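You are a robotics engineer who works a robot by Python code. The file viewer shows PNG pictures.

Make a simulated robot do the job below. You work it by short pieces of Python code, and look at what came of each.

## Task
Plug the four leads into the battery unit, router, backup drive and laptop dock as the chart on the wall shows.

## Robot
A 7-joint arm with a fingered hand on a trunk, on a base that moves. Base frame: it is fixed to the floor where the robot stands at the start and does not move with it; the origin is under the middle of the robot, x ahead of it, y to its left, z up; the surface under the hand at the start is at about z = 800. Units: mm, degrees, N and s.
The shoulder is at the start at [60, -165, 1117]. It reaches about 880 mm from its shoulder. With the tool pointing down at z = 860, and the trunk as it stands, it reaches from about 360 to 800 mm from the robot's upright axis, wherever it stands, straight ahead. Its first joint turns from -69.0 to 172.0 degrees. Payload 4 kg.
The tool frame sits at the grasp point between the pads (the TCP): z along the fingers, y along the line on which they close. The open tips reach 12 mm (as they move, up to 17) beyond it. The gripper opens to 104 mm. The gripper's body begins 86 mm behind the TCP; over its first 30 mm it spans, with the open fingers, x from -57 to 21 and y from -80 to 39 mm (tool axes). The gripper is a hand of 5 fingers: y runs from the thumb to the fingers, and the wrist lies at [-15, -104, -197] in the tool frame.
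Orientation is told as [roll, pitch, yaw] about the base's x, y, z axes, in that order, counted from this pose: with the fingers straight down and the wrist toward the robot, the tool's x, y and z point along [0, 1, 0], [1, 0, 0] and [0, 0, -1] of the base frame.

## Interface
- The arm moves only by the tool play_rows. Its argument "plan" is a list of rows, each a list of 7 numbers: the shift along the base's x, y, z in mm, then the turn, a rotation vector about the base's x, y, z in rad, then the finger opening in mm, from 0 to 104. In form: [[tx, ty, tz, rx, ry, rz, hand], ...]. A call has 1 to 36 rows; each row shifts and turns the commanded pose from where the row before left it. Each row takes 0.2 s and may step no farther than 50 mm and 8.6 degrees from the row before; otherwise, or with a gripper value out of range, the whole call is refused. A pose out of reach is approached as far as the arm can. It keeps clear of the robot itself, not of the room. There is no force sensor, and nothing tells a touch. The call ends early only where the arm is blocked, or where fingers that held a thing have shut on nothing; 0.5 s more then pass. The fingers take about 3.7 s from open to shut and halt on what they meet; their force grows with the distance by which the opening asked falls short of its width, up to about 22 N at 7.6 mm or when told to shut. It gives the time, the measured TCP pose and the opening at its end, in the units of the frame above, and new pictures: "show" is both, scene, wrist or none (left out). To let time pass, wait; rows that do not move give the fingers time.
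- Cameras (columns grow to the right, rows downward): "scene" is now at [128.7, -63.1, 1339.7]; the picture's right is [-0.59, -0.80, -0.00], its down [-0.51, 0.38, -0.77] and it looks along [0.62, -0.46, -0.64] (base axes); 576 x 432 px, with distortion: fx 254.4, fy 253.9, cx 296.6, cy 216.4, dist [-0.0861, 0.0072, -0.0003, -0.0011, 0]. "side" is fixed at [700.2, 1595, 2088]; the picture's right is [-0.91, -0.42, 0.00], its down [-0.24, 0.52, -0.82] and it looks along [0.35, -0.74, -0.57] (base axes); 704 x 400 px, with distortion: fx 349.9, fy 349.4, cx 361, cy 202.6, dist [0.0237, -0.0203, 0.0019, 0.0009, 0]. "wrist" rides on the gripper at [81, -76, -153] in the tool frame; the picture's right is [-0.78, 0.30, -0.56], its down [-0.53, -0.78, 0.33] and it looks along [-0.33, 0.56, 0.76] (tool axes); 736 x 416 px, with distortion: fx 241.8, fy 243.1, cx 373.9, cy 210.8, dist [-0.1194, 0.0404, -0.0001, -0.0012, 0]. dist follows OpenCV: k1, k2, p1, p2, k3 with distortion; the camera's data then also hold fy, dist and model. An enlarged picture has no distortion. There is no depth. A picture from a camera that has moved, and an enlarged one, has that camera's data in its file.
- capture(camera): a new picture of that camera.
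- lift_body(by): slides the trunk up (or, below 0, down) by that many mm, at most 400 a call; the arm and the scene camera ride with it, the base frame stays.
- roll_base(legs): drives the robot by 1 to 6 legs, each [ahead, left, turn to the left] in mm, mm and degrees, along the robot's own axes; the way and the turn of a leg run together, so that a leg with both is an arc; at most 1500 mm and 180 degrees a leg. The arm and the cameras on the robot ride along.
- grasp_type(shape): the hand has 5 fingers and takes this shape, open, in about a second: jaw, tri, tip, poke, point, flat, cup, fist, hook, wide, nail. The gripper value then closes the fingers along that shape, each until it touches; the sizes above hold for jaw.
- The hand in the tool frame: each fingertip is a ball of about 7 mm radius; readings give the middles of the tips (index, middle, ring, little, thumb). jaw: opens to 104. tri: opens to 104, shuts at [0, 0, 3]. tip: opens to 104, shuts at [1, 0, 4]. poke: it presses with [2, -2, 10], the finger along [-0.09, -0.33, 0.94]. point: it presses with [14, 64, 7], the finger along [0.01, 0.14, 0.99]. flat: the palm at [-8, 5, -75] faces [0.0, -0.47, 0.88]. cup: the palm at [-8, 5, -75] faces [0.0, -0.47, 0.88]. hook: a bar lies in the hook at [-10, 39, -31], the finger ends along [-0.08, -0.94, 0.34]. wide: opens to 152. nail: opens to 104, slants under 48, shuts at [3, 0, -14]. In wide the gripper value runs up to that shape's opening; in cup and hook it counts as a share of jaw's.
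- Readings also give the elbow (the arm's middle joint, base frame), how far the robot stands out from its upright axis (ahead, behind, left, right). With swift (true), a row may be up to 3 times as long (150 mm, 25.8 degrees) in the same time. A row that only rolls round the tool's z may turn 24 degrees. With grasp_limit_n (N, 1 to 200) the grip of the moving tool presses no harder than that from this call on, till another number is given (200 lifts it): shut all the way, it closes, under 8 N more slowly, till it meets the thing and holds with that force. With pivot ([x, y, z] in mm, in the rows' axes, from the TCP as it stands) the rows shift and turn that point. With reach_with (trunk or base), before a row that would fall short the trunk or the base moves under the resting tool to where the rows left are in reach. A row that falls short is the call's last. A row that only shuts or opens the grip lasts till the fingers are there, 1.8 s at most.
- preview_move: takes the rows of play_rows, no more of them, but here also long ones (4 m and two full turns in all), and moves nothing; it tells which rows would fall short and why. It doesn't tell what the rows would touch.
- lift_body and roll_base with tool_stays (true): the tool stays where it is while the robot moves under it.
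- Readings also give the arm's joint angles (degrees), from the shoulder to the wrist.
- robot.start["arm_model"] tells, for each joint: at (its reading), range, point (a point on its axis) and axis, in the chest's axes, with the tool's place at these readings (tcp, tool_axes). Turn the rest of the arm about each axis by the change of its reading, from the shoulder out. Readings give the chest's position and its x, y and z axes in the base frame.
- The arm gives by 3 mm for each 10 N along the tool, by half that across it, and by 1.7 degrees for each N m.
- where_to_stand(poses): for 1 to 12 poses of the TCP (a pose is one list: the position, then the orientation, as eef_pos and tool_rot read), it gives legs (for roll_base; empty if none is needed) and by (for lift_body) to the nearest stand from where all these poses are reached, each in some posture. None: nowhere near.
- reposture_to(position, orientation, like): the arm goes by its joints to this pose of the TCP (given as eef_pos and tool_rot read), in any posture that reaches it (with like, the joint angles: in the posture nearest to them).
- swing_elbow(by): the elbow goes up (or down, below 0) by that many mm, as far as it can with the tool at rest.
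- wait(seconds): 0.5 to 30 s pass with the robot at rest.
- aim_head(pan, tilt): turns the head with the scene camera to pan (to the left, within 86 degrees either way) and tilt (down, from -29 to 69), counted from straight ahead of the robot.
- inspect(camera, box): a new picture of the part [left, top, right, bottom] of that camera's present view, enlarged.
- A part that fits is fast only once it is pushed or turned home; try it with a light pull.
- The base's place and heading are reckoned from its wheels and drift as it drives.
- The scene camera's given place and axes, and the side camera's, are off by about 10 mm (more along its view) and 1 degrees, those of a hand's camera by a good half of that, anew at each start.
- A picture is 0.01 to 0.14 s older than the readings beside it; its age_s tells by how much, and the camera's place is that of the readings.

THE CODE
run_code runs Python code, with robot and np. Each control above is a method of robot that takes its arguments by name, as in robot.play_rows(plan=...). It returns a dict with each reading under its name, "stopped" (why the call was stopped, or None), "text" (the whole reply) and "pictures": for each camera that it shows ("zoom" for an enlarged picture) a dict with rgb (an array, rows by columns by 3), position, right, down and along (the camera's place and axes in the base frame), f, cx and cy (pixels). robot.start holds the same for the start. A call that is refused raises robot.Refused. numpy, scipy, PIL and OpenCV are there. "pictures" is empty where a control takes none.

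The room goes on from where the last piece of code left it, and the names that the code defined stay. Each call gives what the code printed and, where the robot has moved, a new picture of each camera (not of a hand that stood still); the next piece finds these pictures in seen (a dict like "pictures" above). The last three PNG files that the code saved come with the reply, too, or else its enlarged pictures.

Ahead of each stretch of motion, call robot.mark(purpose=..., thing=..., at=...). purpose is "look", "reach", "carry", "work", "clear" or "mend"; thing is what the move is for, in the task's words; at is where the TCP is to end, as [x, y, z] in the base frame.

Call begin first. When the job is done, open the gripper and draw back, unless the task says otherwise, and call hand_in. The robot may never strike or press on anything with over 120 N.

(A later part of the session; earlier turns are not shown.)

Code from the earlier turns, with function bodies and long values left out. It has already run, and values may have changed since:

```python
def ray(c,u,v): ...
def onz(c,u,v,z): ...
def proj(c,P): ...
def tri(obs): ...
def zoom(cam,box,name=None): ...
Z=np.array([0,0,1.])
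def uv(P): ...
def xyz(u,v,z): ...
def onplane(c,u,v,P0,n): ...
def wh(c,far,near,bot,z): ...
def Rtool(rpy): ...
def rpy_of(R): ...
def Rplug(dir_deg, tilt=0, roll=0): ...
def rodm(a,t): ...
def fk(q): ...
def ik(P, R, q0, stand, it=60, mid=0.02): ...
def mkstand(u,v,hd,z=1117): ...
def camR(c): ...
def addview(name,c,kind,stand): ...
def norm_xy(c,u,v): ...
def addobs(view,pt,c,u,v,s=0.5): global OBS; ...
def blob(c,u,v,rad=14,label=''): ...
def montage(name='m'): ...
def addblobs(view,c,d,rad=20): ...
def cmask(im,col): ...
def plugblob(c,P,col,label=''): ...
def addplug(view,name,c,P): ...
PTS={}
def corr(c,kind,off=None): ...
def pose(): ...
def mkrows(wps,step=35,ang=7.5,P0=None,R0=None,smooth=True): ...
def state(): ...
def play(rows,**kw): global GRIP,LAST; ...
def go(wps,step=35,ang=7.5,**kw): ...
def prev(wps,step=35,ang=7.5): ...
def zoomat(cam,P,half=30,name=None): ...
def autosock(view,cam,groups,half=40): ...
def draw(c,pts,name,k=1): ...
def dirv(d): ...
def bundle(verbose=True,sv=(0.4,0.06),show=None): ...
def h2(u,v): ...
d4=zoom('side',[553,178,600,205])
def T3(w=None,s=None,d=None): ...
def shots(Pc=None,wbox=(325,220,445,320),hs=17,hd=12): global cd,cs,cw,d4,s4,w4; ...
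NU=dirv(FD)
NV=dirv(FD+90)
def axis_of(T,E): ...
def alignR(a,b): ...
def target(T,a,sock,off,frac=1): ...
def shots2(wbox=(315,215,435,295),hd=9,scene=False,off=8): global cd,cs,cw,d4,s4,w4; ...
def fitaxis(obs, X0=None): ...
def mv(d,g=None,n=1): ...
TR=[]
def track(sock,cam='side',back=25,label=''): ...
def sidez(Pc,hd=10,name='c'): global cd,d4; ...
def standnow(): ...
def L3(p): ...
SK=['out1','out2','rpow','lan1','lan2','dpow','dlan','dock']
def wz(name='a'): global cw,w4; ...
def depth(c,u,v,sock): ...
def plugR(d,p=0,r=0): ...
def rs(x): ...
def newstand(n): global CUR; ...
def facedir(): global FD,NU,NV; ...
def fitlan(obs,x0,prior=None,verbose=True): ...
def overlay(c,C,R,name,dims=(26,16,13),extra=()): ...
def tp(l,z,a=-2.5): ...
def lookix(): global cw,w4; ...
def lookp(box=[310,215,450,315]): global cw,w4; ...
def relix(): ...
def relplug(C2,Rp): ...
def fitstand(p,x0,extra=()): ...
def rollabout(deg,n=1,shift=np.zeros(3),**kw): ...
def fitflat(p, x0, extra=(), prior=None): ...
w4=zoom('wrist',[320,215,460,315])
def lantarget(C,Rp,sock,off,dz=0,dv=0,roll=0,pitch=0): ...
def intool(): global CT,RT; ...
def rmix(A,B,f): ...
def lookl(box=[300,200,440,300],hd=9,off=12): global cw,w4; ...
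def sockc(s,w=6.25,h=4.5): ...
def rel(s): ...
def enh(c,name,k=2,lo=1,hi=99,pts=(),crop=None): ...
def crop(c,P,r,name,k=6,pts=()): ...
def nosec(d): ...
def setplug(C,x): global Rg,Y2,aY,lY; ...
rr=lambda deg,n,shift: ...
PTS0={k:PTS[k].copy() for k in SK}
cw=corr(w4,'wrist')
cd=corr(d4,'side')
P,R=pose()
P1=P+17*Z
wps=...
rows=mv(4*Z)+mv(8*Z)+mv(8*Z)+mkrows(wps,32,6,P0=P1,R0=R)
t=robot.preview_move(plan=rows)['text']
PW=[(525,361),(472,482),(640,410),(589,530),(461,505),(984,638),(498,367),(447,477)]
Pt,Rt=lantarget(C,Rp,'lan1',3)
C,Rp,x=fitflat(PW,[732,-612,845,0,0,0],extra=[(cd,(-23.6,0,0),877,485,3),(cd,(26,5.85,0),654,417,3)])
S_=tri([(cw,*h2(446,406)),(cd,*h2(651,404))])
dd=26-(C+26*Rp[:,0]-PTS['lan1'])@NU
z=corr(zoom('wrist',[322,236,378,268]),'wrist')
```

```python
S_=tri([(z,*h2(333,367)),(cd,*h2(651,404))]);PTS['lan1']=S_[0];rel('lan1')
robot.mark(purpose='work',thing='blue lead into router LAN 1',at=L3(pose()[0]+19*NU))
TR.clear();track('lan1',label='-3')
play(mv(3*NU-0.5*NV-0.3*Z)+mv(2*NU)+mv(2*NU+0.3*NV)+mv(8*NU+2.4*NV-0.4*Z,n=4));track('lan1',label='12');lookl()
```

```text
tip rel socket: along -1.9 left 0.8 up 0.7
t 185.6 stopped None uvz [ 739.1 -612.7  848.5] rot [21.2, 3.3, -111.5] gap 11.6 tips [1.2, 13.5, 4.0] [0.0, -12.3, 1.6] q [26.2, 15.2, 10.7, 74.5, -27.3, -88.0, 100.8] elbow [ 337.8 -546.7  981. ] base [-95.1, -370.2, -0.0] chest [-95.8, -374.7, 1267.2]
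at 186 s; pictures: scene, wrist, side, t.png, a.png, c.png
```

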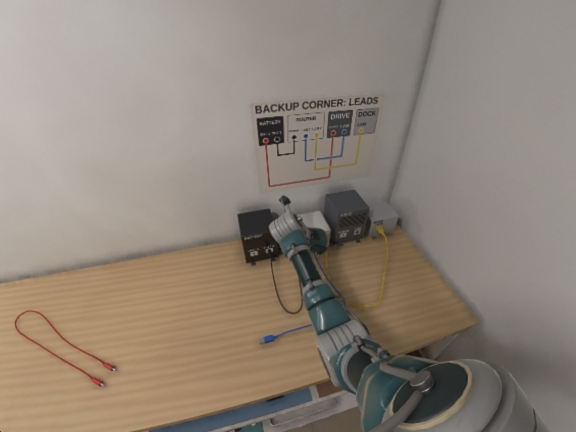

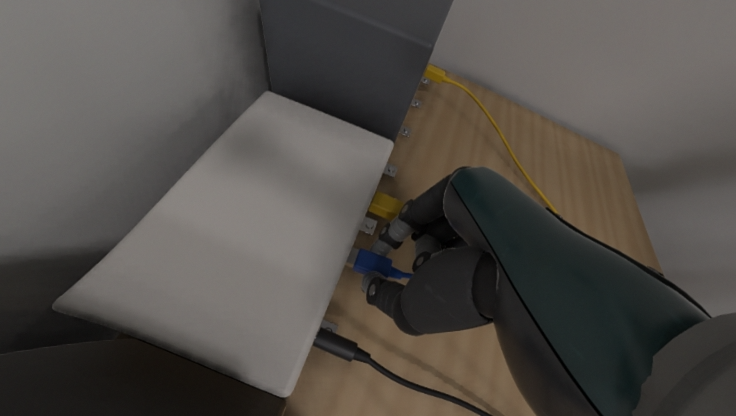

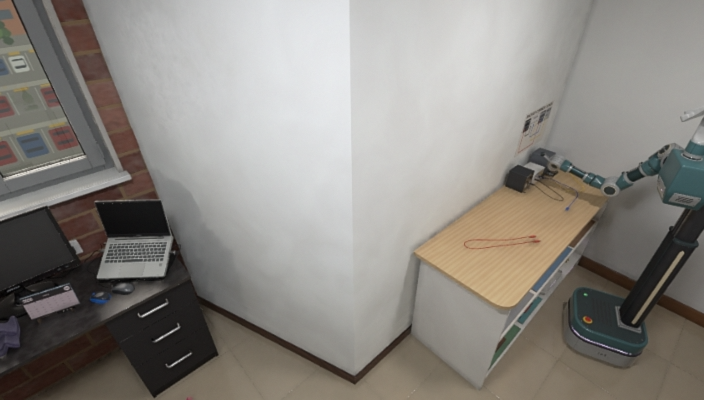

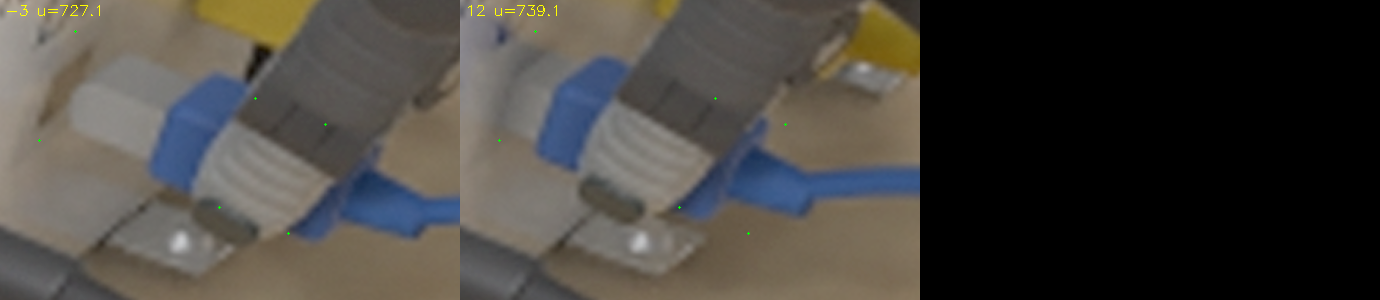

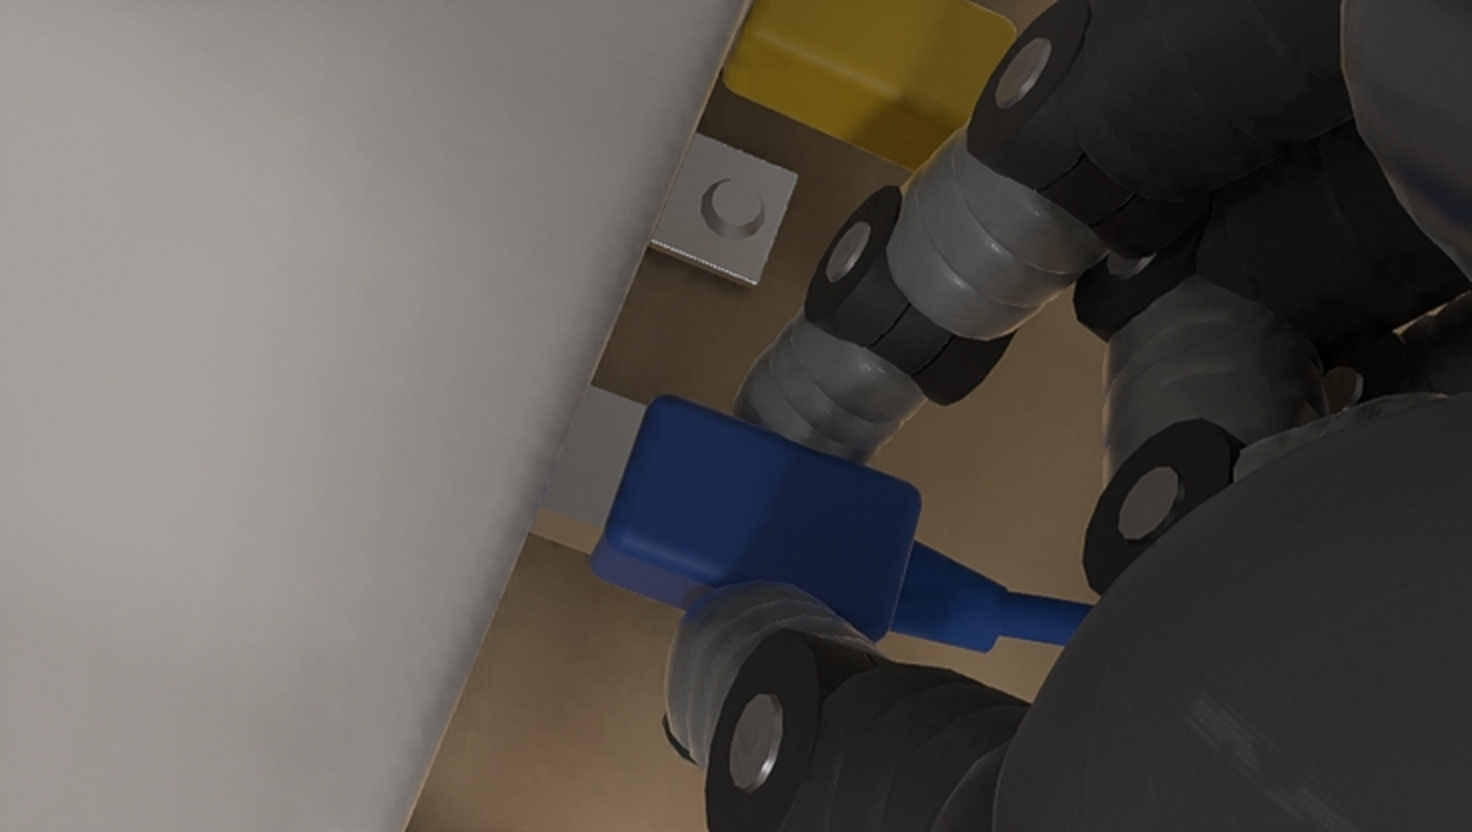

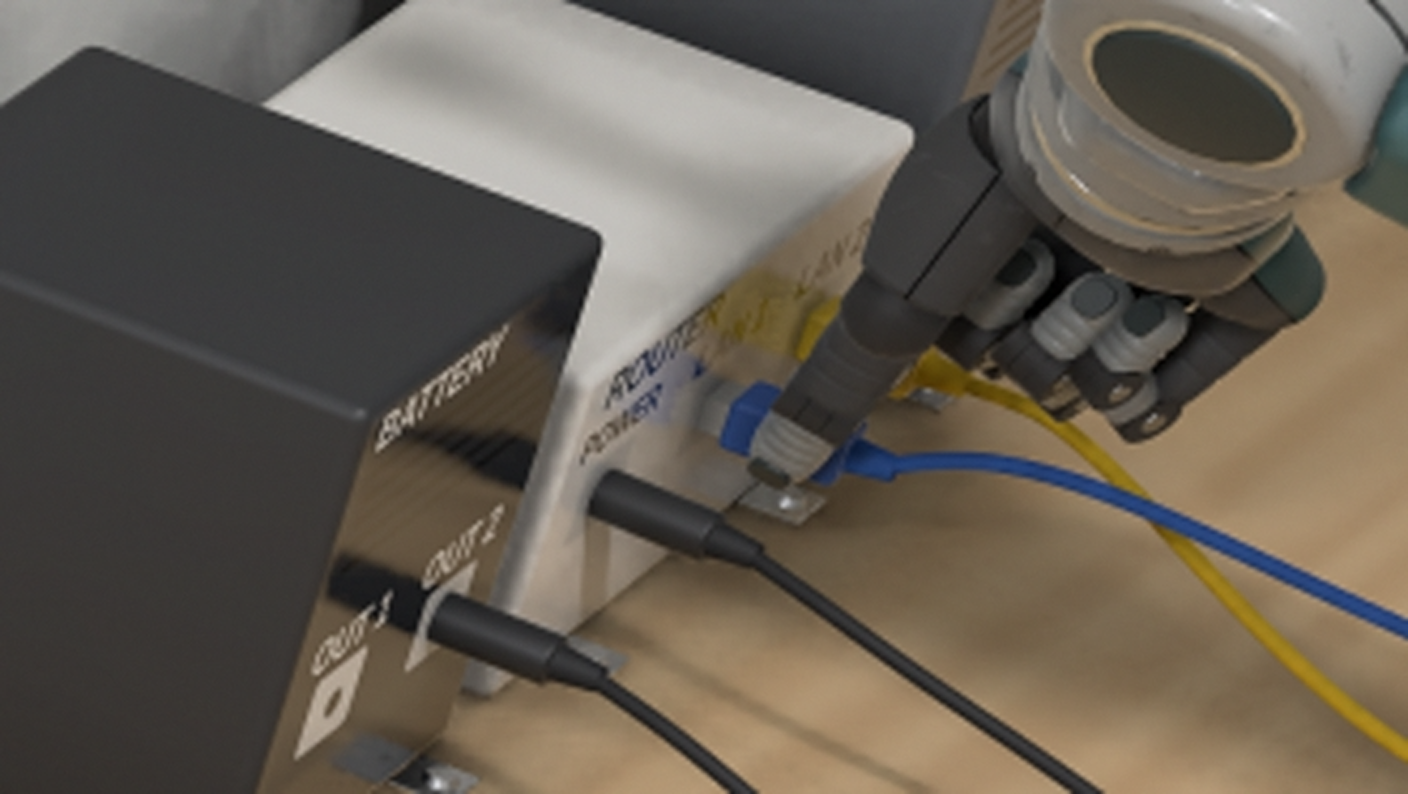

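```python
play(mv(2*NV+1*NU)+mv(10*NU+3*NV-0.5*Z,n=5),grasp_limit_n=200);track('lan1',label='23');lookl()
```

```text
t 187.3 stopped None uvz [ 747.2 -609.8  849.4] rot [20.7, 3.0, -111.9] gap 10.9 tips [0.3, 13.2, 4.3] [-0.5, -10.1, 0.6] q [28.3, 15.2, 10.2, 71.2, -28.1, -87.4, 101.5] elbow [ 350.5 -539.9  988.5] base [-95.1, -370.2, -0.0] chest [-98.2, -375.1, 1267.4]
at 187 s; pictures: scene, wrist, side, t.png, a.png, c.png
```

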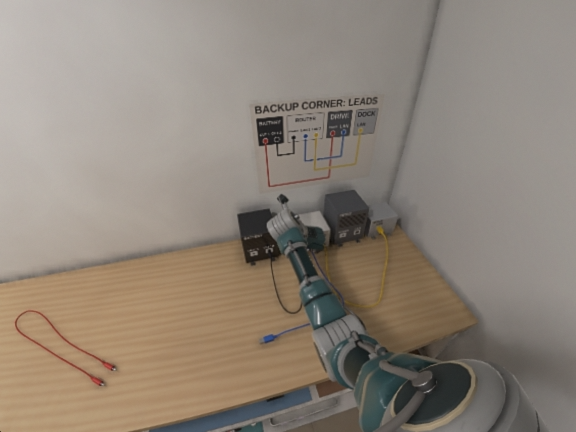

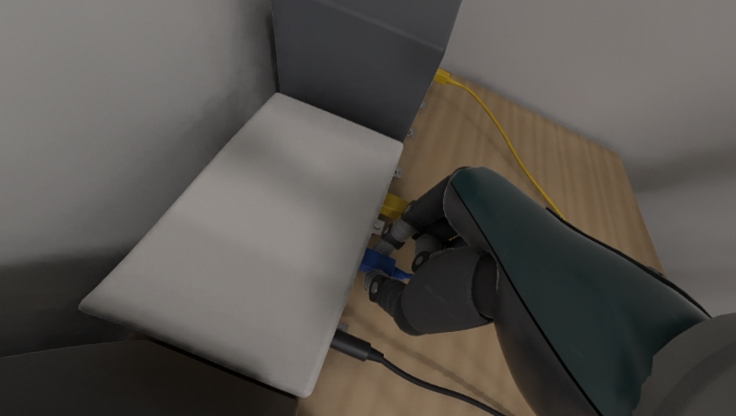

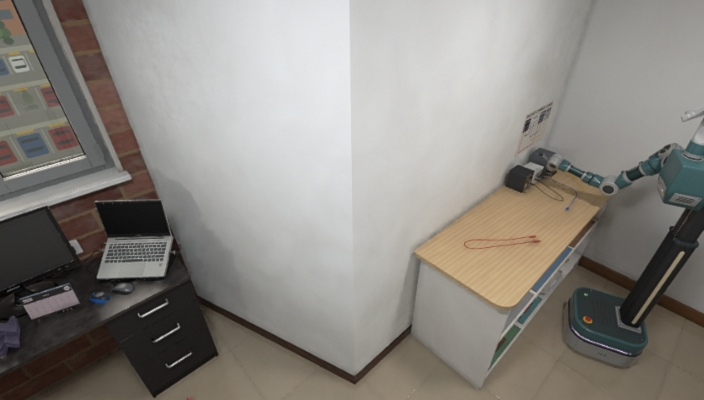

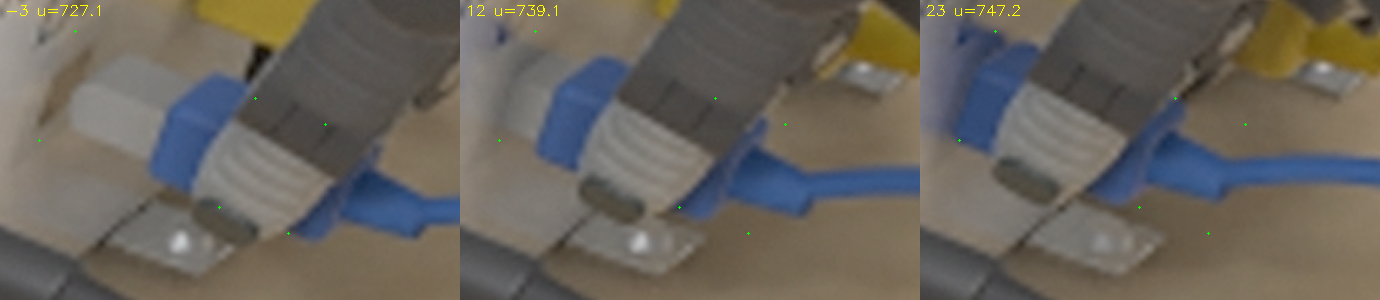

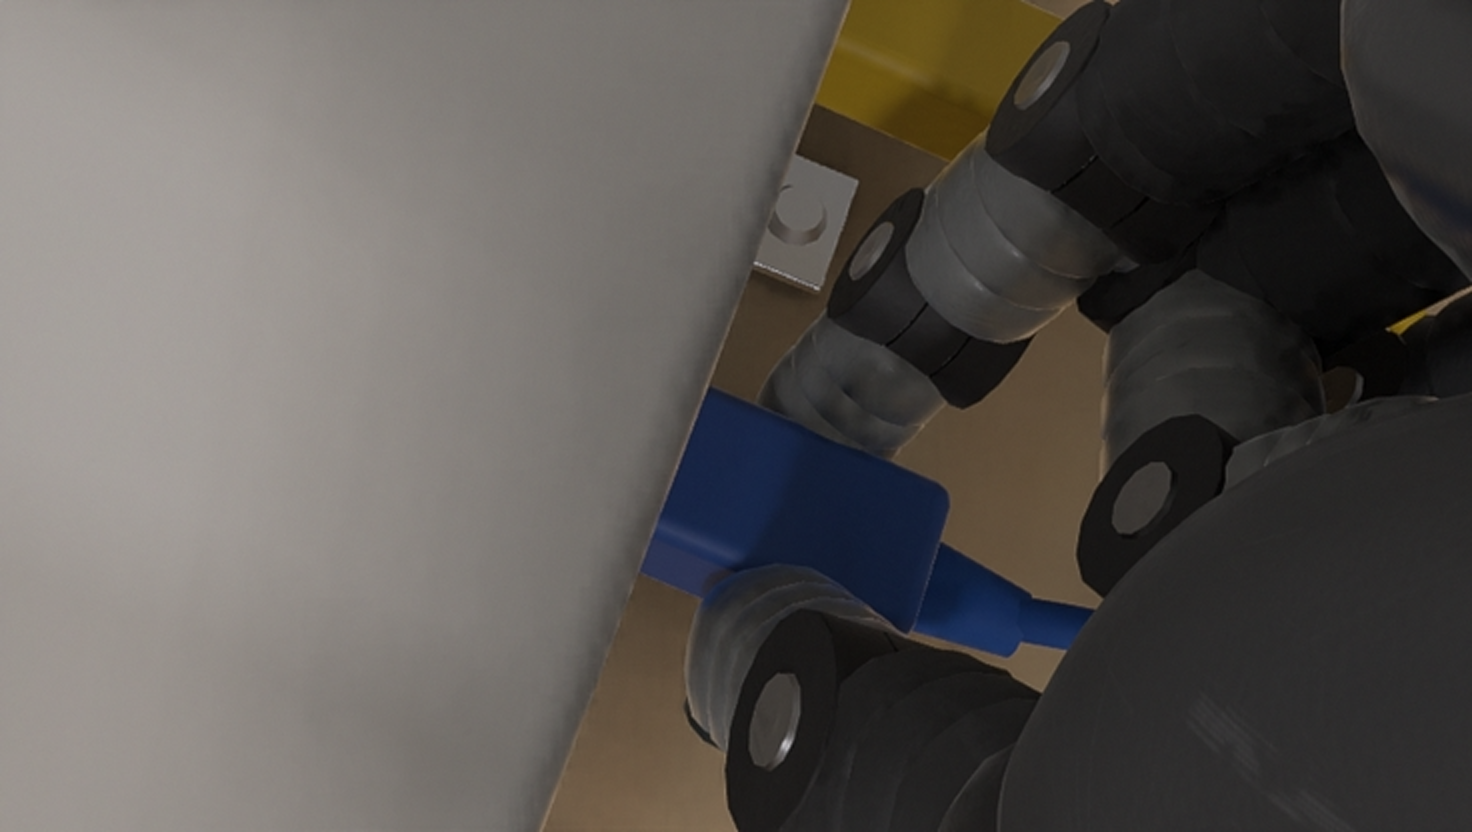

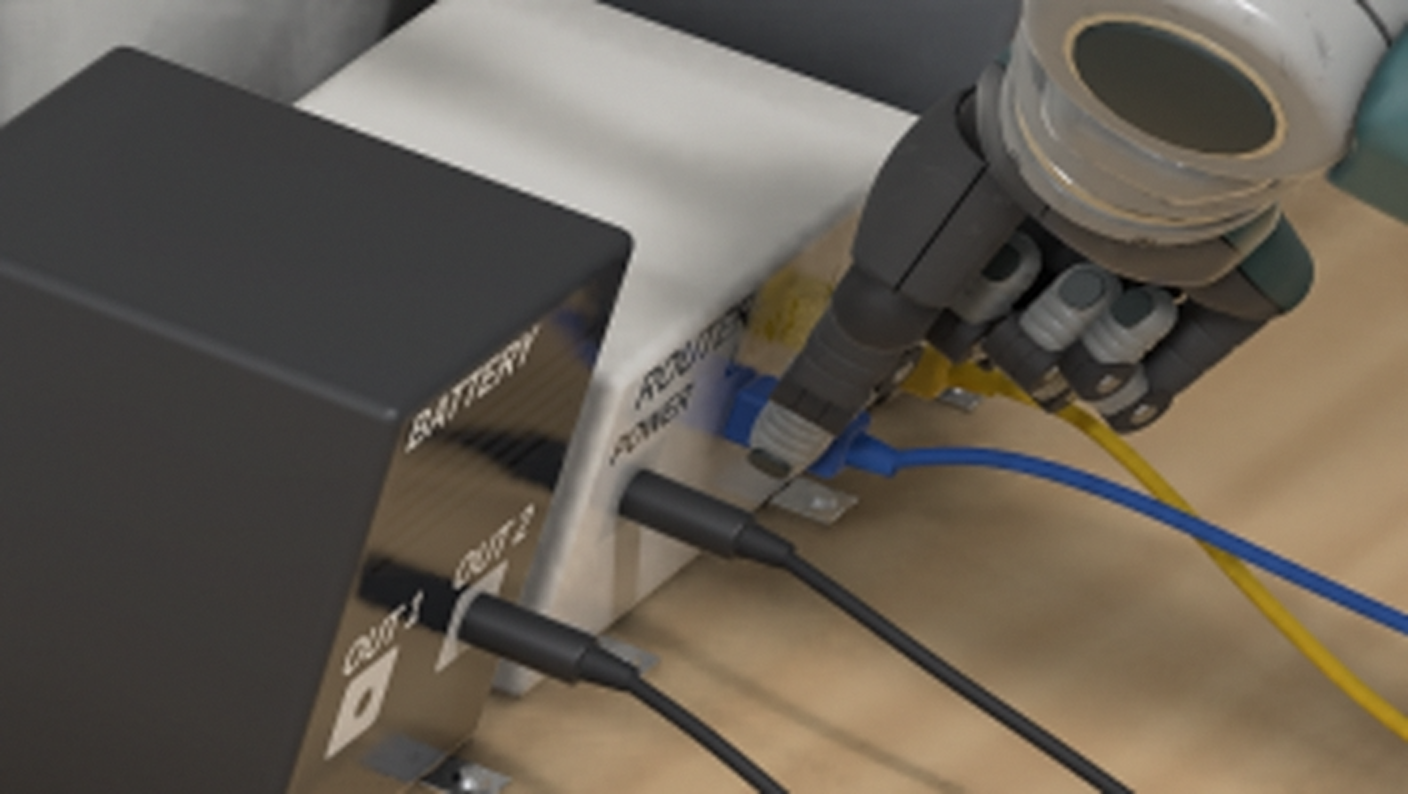

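```python
play(mv(-12*NU-5*NV,n=4));track('lan1',label='pull')
seen['scene']=robot.capture(camera='scene')['pictures']['scene'];c0=corr(seen['scene'],'scene')
B1=onz(c0,269,339,807);print(uv(B1))
s4=zoomat('scene',B1,12);cs=corr(s4,'scene');draw(s4,[],'b',2);sidez(B1,9)
z=zoomat('side',xyz(560,-560,810),28);draw(z,[],'c',2)
```

```text
t 188.6 stopped None uvz [ 743.7 -610.2  849.4] rot [21.0, 3.0, -111.0] gap 10.8 tips [1.1, 13.7, 3.0] [1.6, -9.1, 1.8] q [26.5, 15.2, 10.7, 74.1, -27.6, -87.6, 100.5] elbow [ 339.9 -545.   982.6] base [-94.7, -370.3, 0.1] chest [-91.6, -374.6, 1266.8]
[ 488.  -416.2  807. ]
at 189 s; pictures: scene, wrist, side, t.png, b.png, c.png
```

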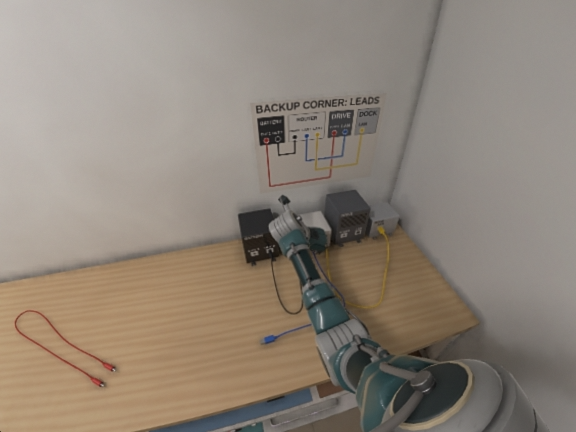

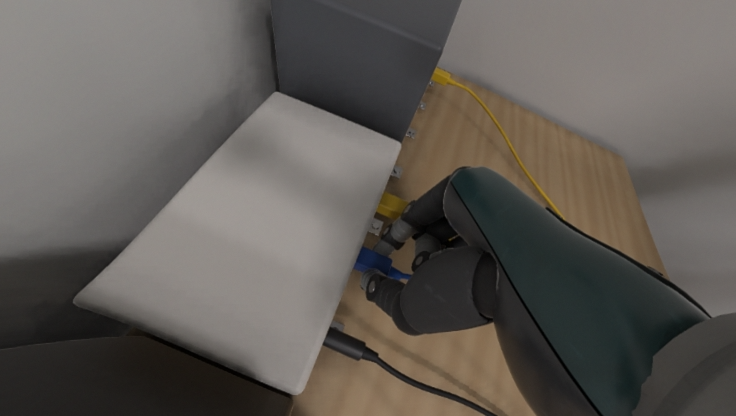

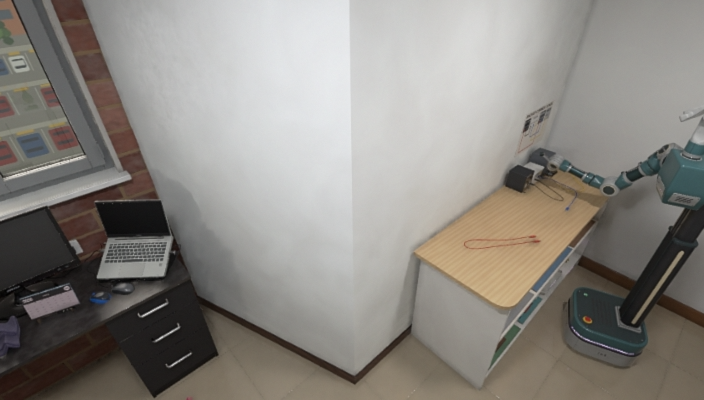

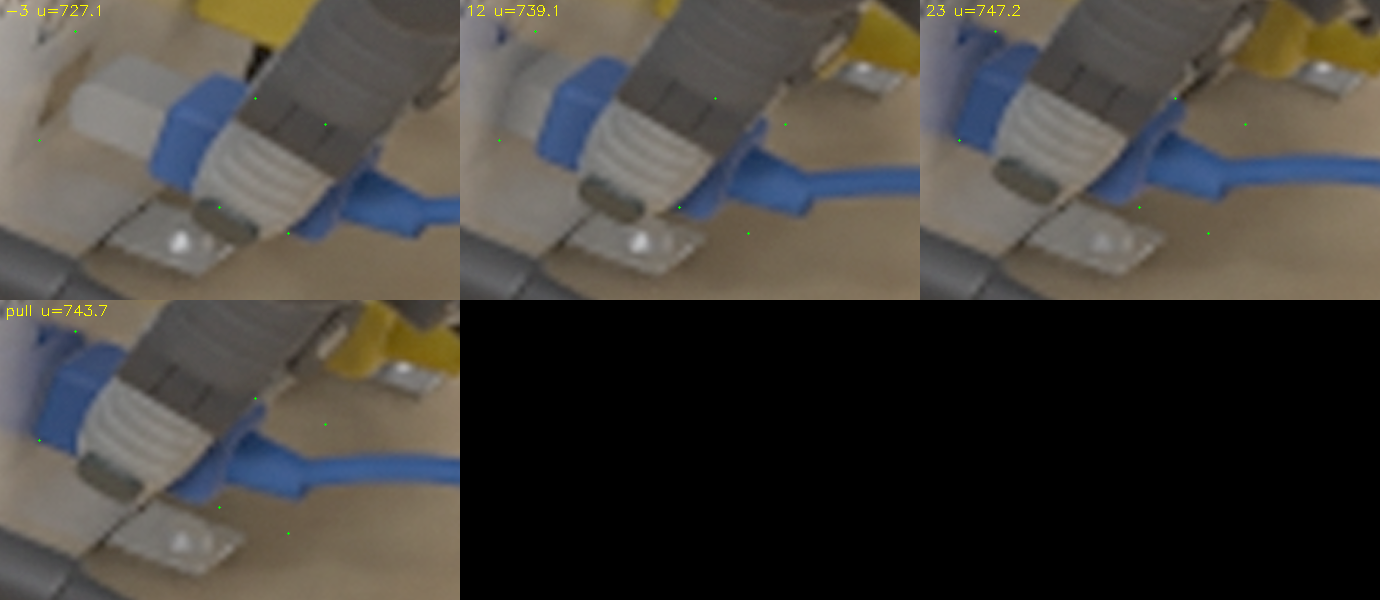

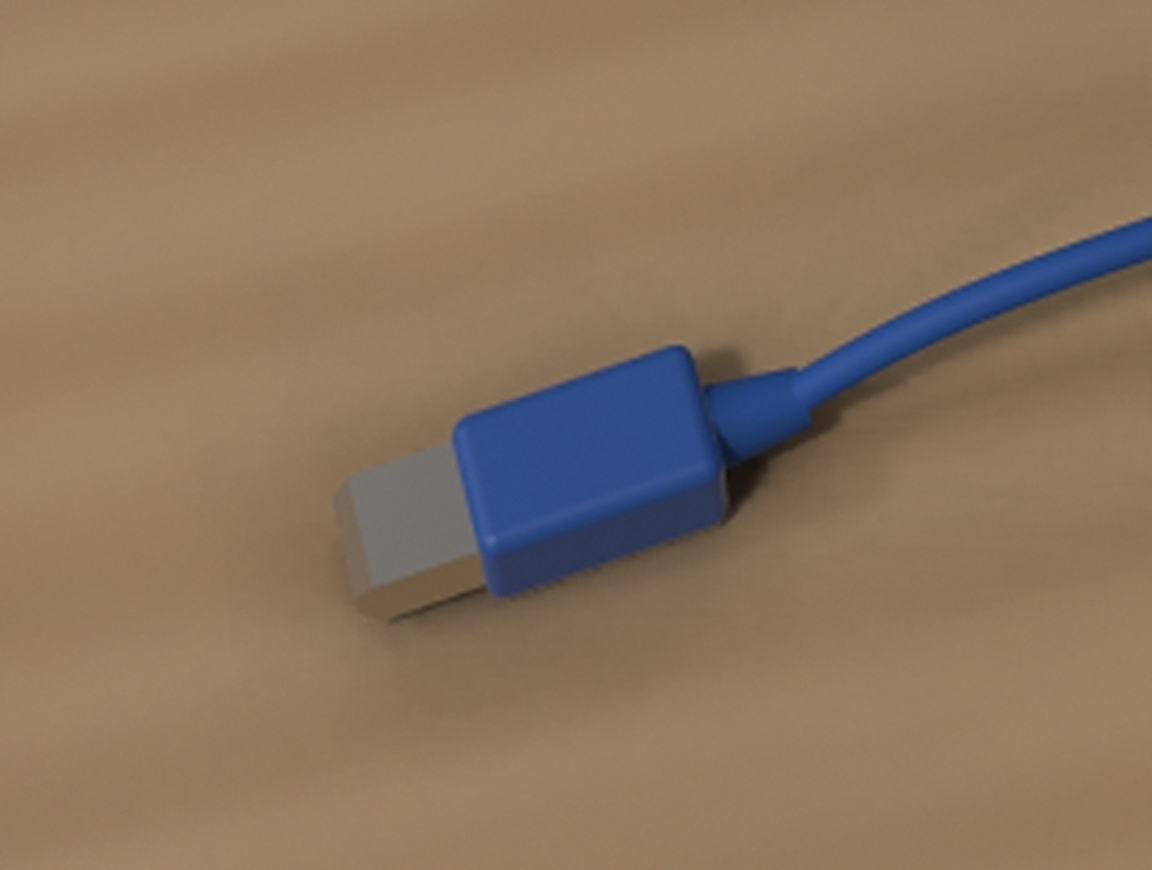

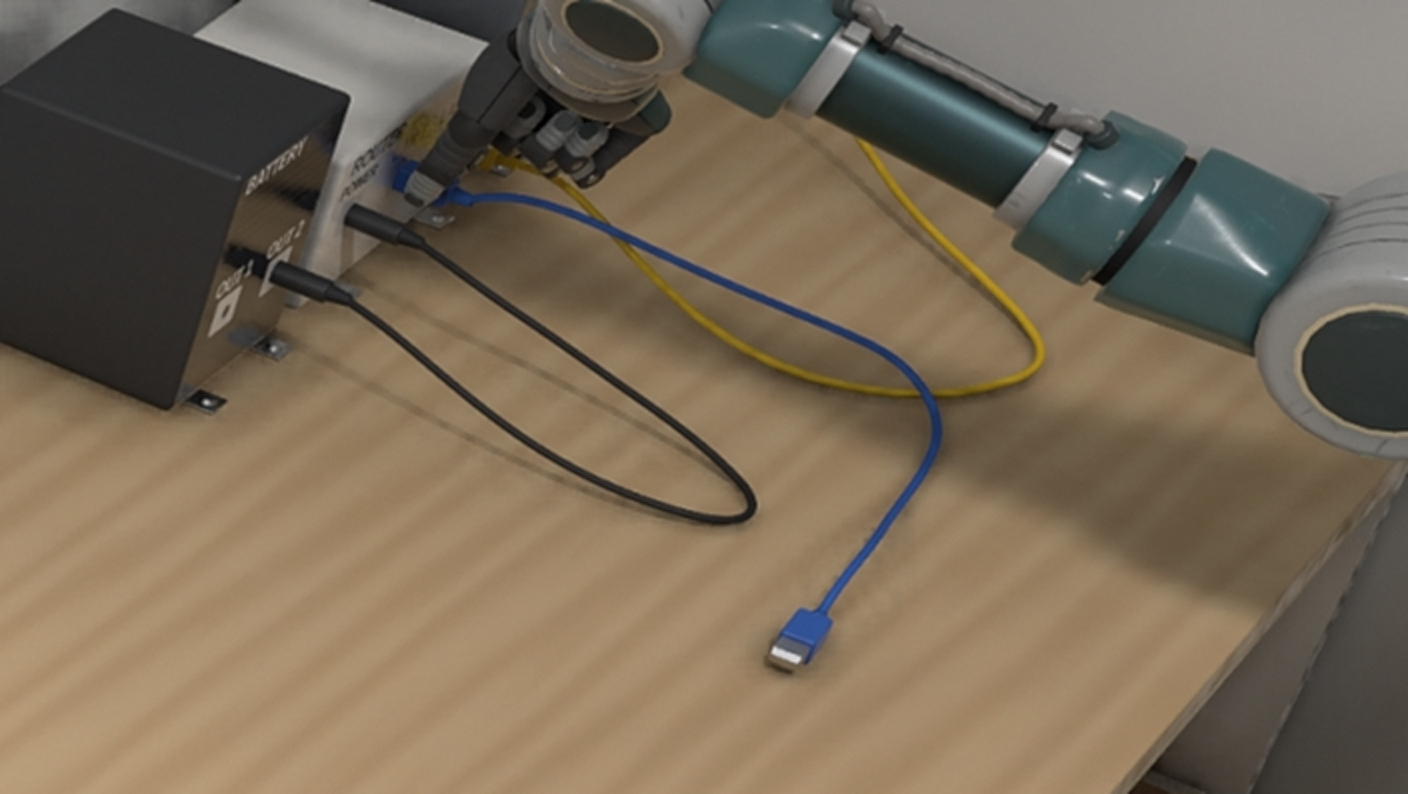

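```python
KF=[(23.8,-5.85,4.1),(23.8,5.85,4.1),(13,-5.85,4.1),(13,5.85,4.1),(23.8,5.85,-4.1),(-23.6,0,0),(26,-5.85,1.75),(26,5.85,1.75)]
Cb1,Rb1,xb1=fitlan([(cs,k,*q,3) for k,q in zip(KF,[(350,475),(376,588),(452,441),(477,552),(384,622),(802,395),(333,493),(357,601)])],[487,-416,806,93,0,0],[(4,0,1.5),(5,0,3),(2,805.8,0.3)])
setplug(Cb1,xb1);Rg=Rplug(xb1[3],20,0);TT=np.array([0.7,0,3.4])
P,R=pose()
robot.mark(purpose='clear',thing='blue lead at router LAN 1',at=L3(P-50*NU+60*Z))
play(mv(2.5*NU,24)+mv(0*NU,24))
P,R=pose()
wps=[(P-6*NU+18*Z,R,24,12),(P-45*NU+62*Z+10*NV,R,24),(xyz(590,-510,915),rmix(R,Rg,.55),24),(tp(-8,868,-8),Rg,24),(tp(0,846,-2),Rg,24,22),(tp(0,828,-2),Rg,24,12)]
rows=mkrows(wps,40,7);t=robot.preview_move(plan=rows)['text'];print(t)
if 'every row' in t:
    robot.mark(purpose='reach',thing='blue lead, second plug',at=L3(tp(0,807,-2)))
    go(wps,40,7);C=Cb1;lookp([310,215,450,315])
```

```text
centre [ 487.1 -417.1  805.8] dir,pitch,roll [93.   0.3 -0.1] sd [0.2 0.1 0.3 0.6 1.2 1.7] res [-0.3  0.3 -0.2 -0.4 -0.2 -0.1  0.5 -0.5 -0.6 -0.3  2.  -0.3 -0.9  0.1
 -0.3  1.   0.2 -0.  -0.1]
t 189.7 stopped None uvz [ 743.9 -609.9  849.5] rot [20.9, 3.1, -111.0] gap 26.0 tips [0.5, 20.0, 3.4] [0.8, -18.0, 2.2] q [26.9, 15.2, 10.7, 73.6, -27.6, -87.6, 100.5] elbow [ 342.9 -545.9  985.1] base [-95.1, -370.2, 0.1] chest [-94.0, -375.0, 1267.4]
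every row is in reach
fingertips at the last pose, as now bent (base frame): [[326.0, -572.0, 827.0], [295.0, -591.0, 879.0], [287.0, -608.0, 881.0], [283.0, -621.0, 882.0], [290.0, -560.0, 830.0]]
t 195.0 stopped None uvz [ 487.7 -423.1  830.4] rot [20.1, 0.2, -17.9] gap 24.6 tips [-0.2, 19.2, 3.8] [0.6, -20.2, 2.9] q [-20.9, 27.1, -1.3, 124.3, 17.8, -58.7, 42.1] elbow [ 123.9 -691.   976.8] base [-95.0, -370.2, 0.1] chest [-96.7, -374.6, 1267.7]
 err [ 0.48 -2.18 -0.56] [ 0.09  0.2  -0.23]
at 195 s; pictures: scene, wrist, side, a.png, c.png
```

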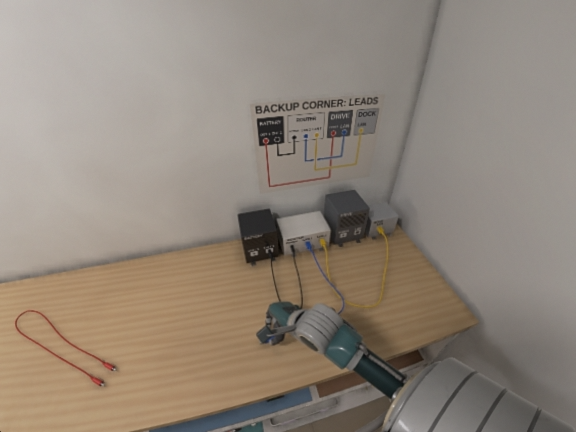

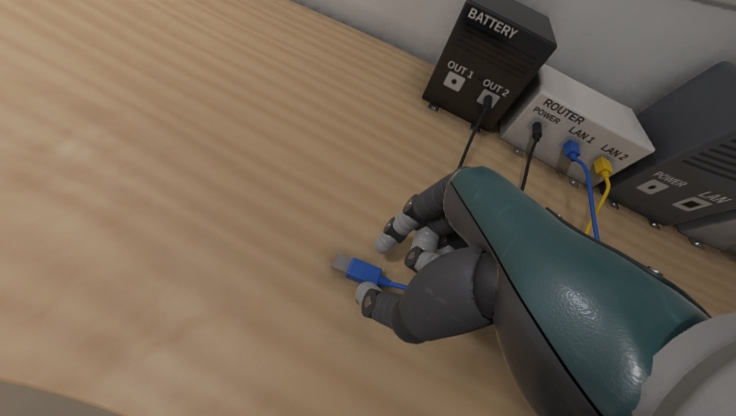

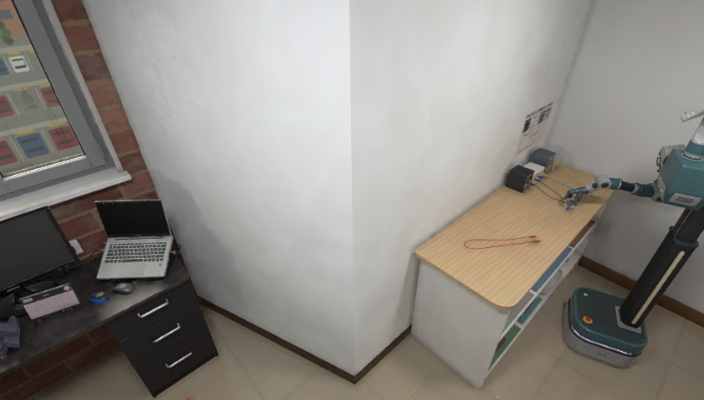

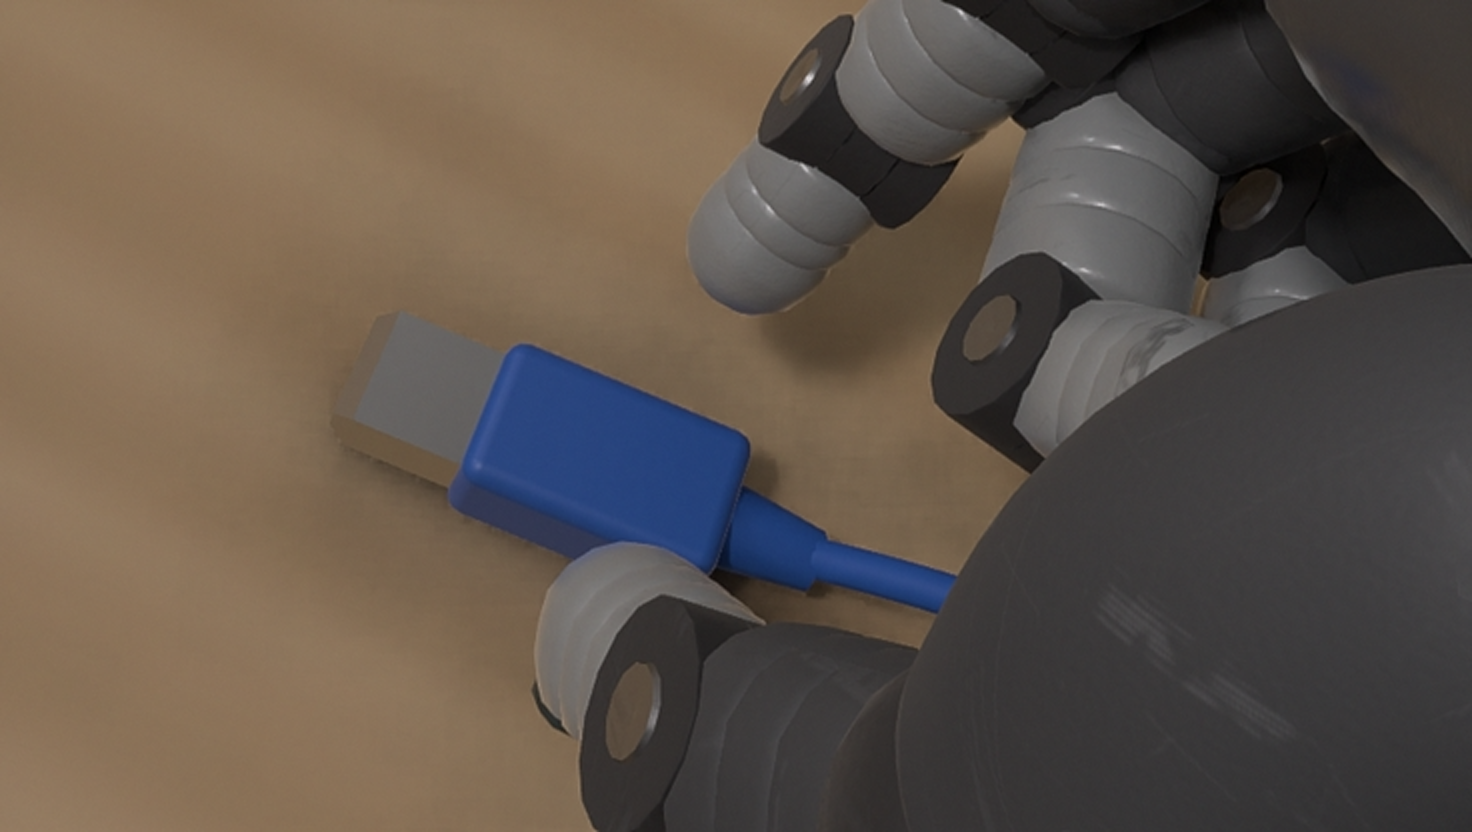

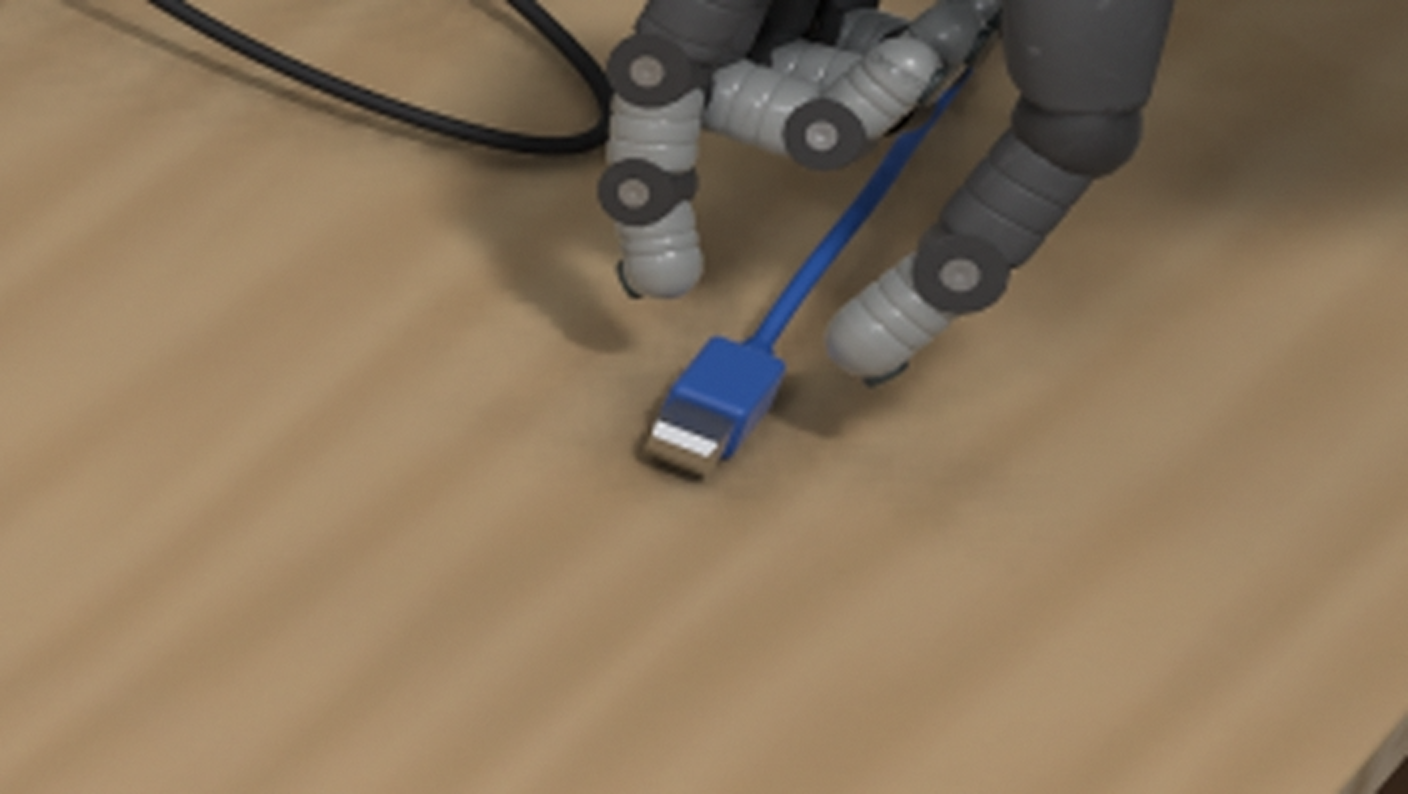

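```python
C,Rp,x=fitflat([(399,311),(352,420),(504,355),(460,464),(343,446),(818,561),(375,316),(332,412)],xb1,extra=[(cd,(23.8,-5.85,4.1),657,421,3),(cd,(23.8,5.85,4.1),718,442,3)],prior=[(2,806,0.4),(4,0,1.5),(5,0,3)])
setplug(C,x);relix();Rg=Rplug(x[3],20,0)
Pg=C-Rg@np.array([3.0,0,5.0]);print(uv(Pg))
go([(Pg+8*Z,Rg,24,8),(Pg,Rg,24,4)]);relix()
play(mv(0*Z,0)+mv(0*Z,0),grasp_limit_n=8);relix();lookp()
```

```text
centre [ 486.5 -415.6  806.1] dir,pitch,roll [93.  -0.1  1.7] sd [0.2 0.1 0.3 0.4 0.8 1.5] res [ 0.7  0.1  0.6 -0.9 -0.4 -0.4 -0.2 -0.6  0.2 -0.  -0.4 -0.   0.5 -1.4
 -1.   1.9  1.   1.2  1.4  1.5  0.1 -0.1  0.6]
a -6.5 l -20.0 z 826.7
a -5.9 l 19.4 z 828.0
[ 486.7 -420.1  809.7]
t 196.5 stopped None uvz [ 486.3 -419.6  811.5] rot [20.2, -0.5, -17.9] gap 24.7 tips [-0.2, 19.2, 3.8] [0.6, -20.2, 2.9] q [-21.2, 25.6, -2.5, 121.5, 16.0, -55.3, 41.4] elbow [ 115.9 -686.3  975.7] base [-95.0, -370.2, 0.1] chest [-97.5, -373.8, 1268.0]
 err [-0.43  0.54  1.77] [ 0.23 -0.49 -0.22]
a -2.9 l -18.8 z 808.0
a -2.3 l 20.6 z 808.8
t 198.3 stopped None uvz [ 485.9 -419.7  811.3] rot [20.2, -0.3, -17.9] gap 10.5 tips [1.2, 10.9, 3.9] [1.0, -13.9, 2.3] q [-21.2, 25.7, -2.5, 121.5, 16.0, -55.4, 41.4] elbow [ 122.3 -684.3  977. ] base [-95.0, -370.2, 0.1] chest [-97.5, -373.8, 1268.0]
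a -1.7 l -10.1 z 808.1
a -2.3 l 14.7 z 809.4
at 198 s; pictures: scene, wrist, side, a.png, c.png
```

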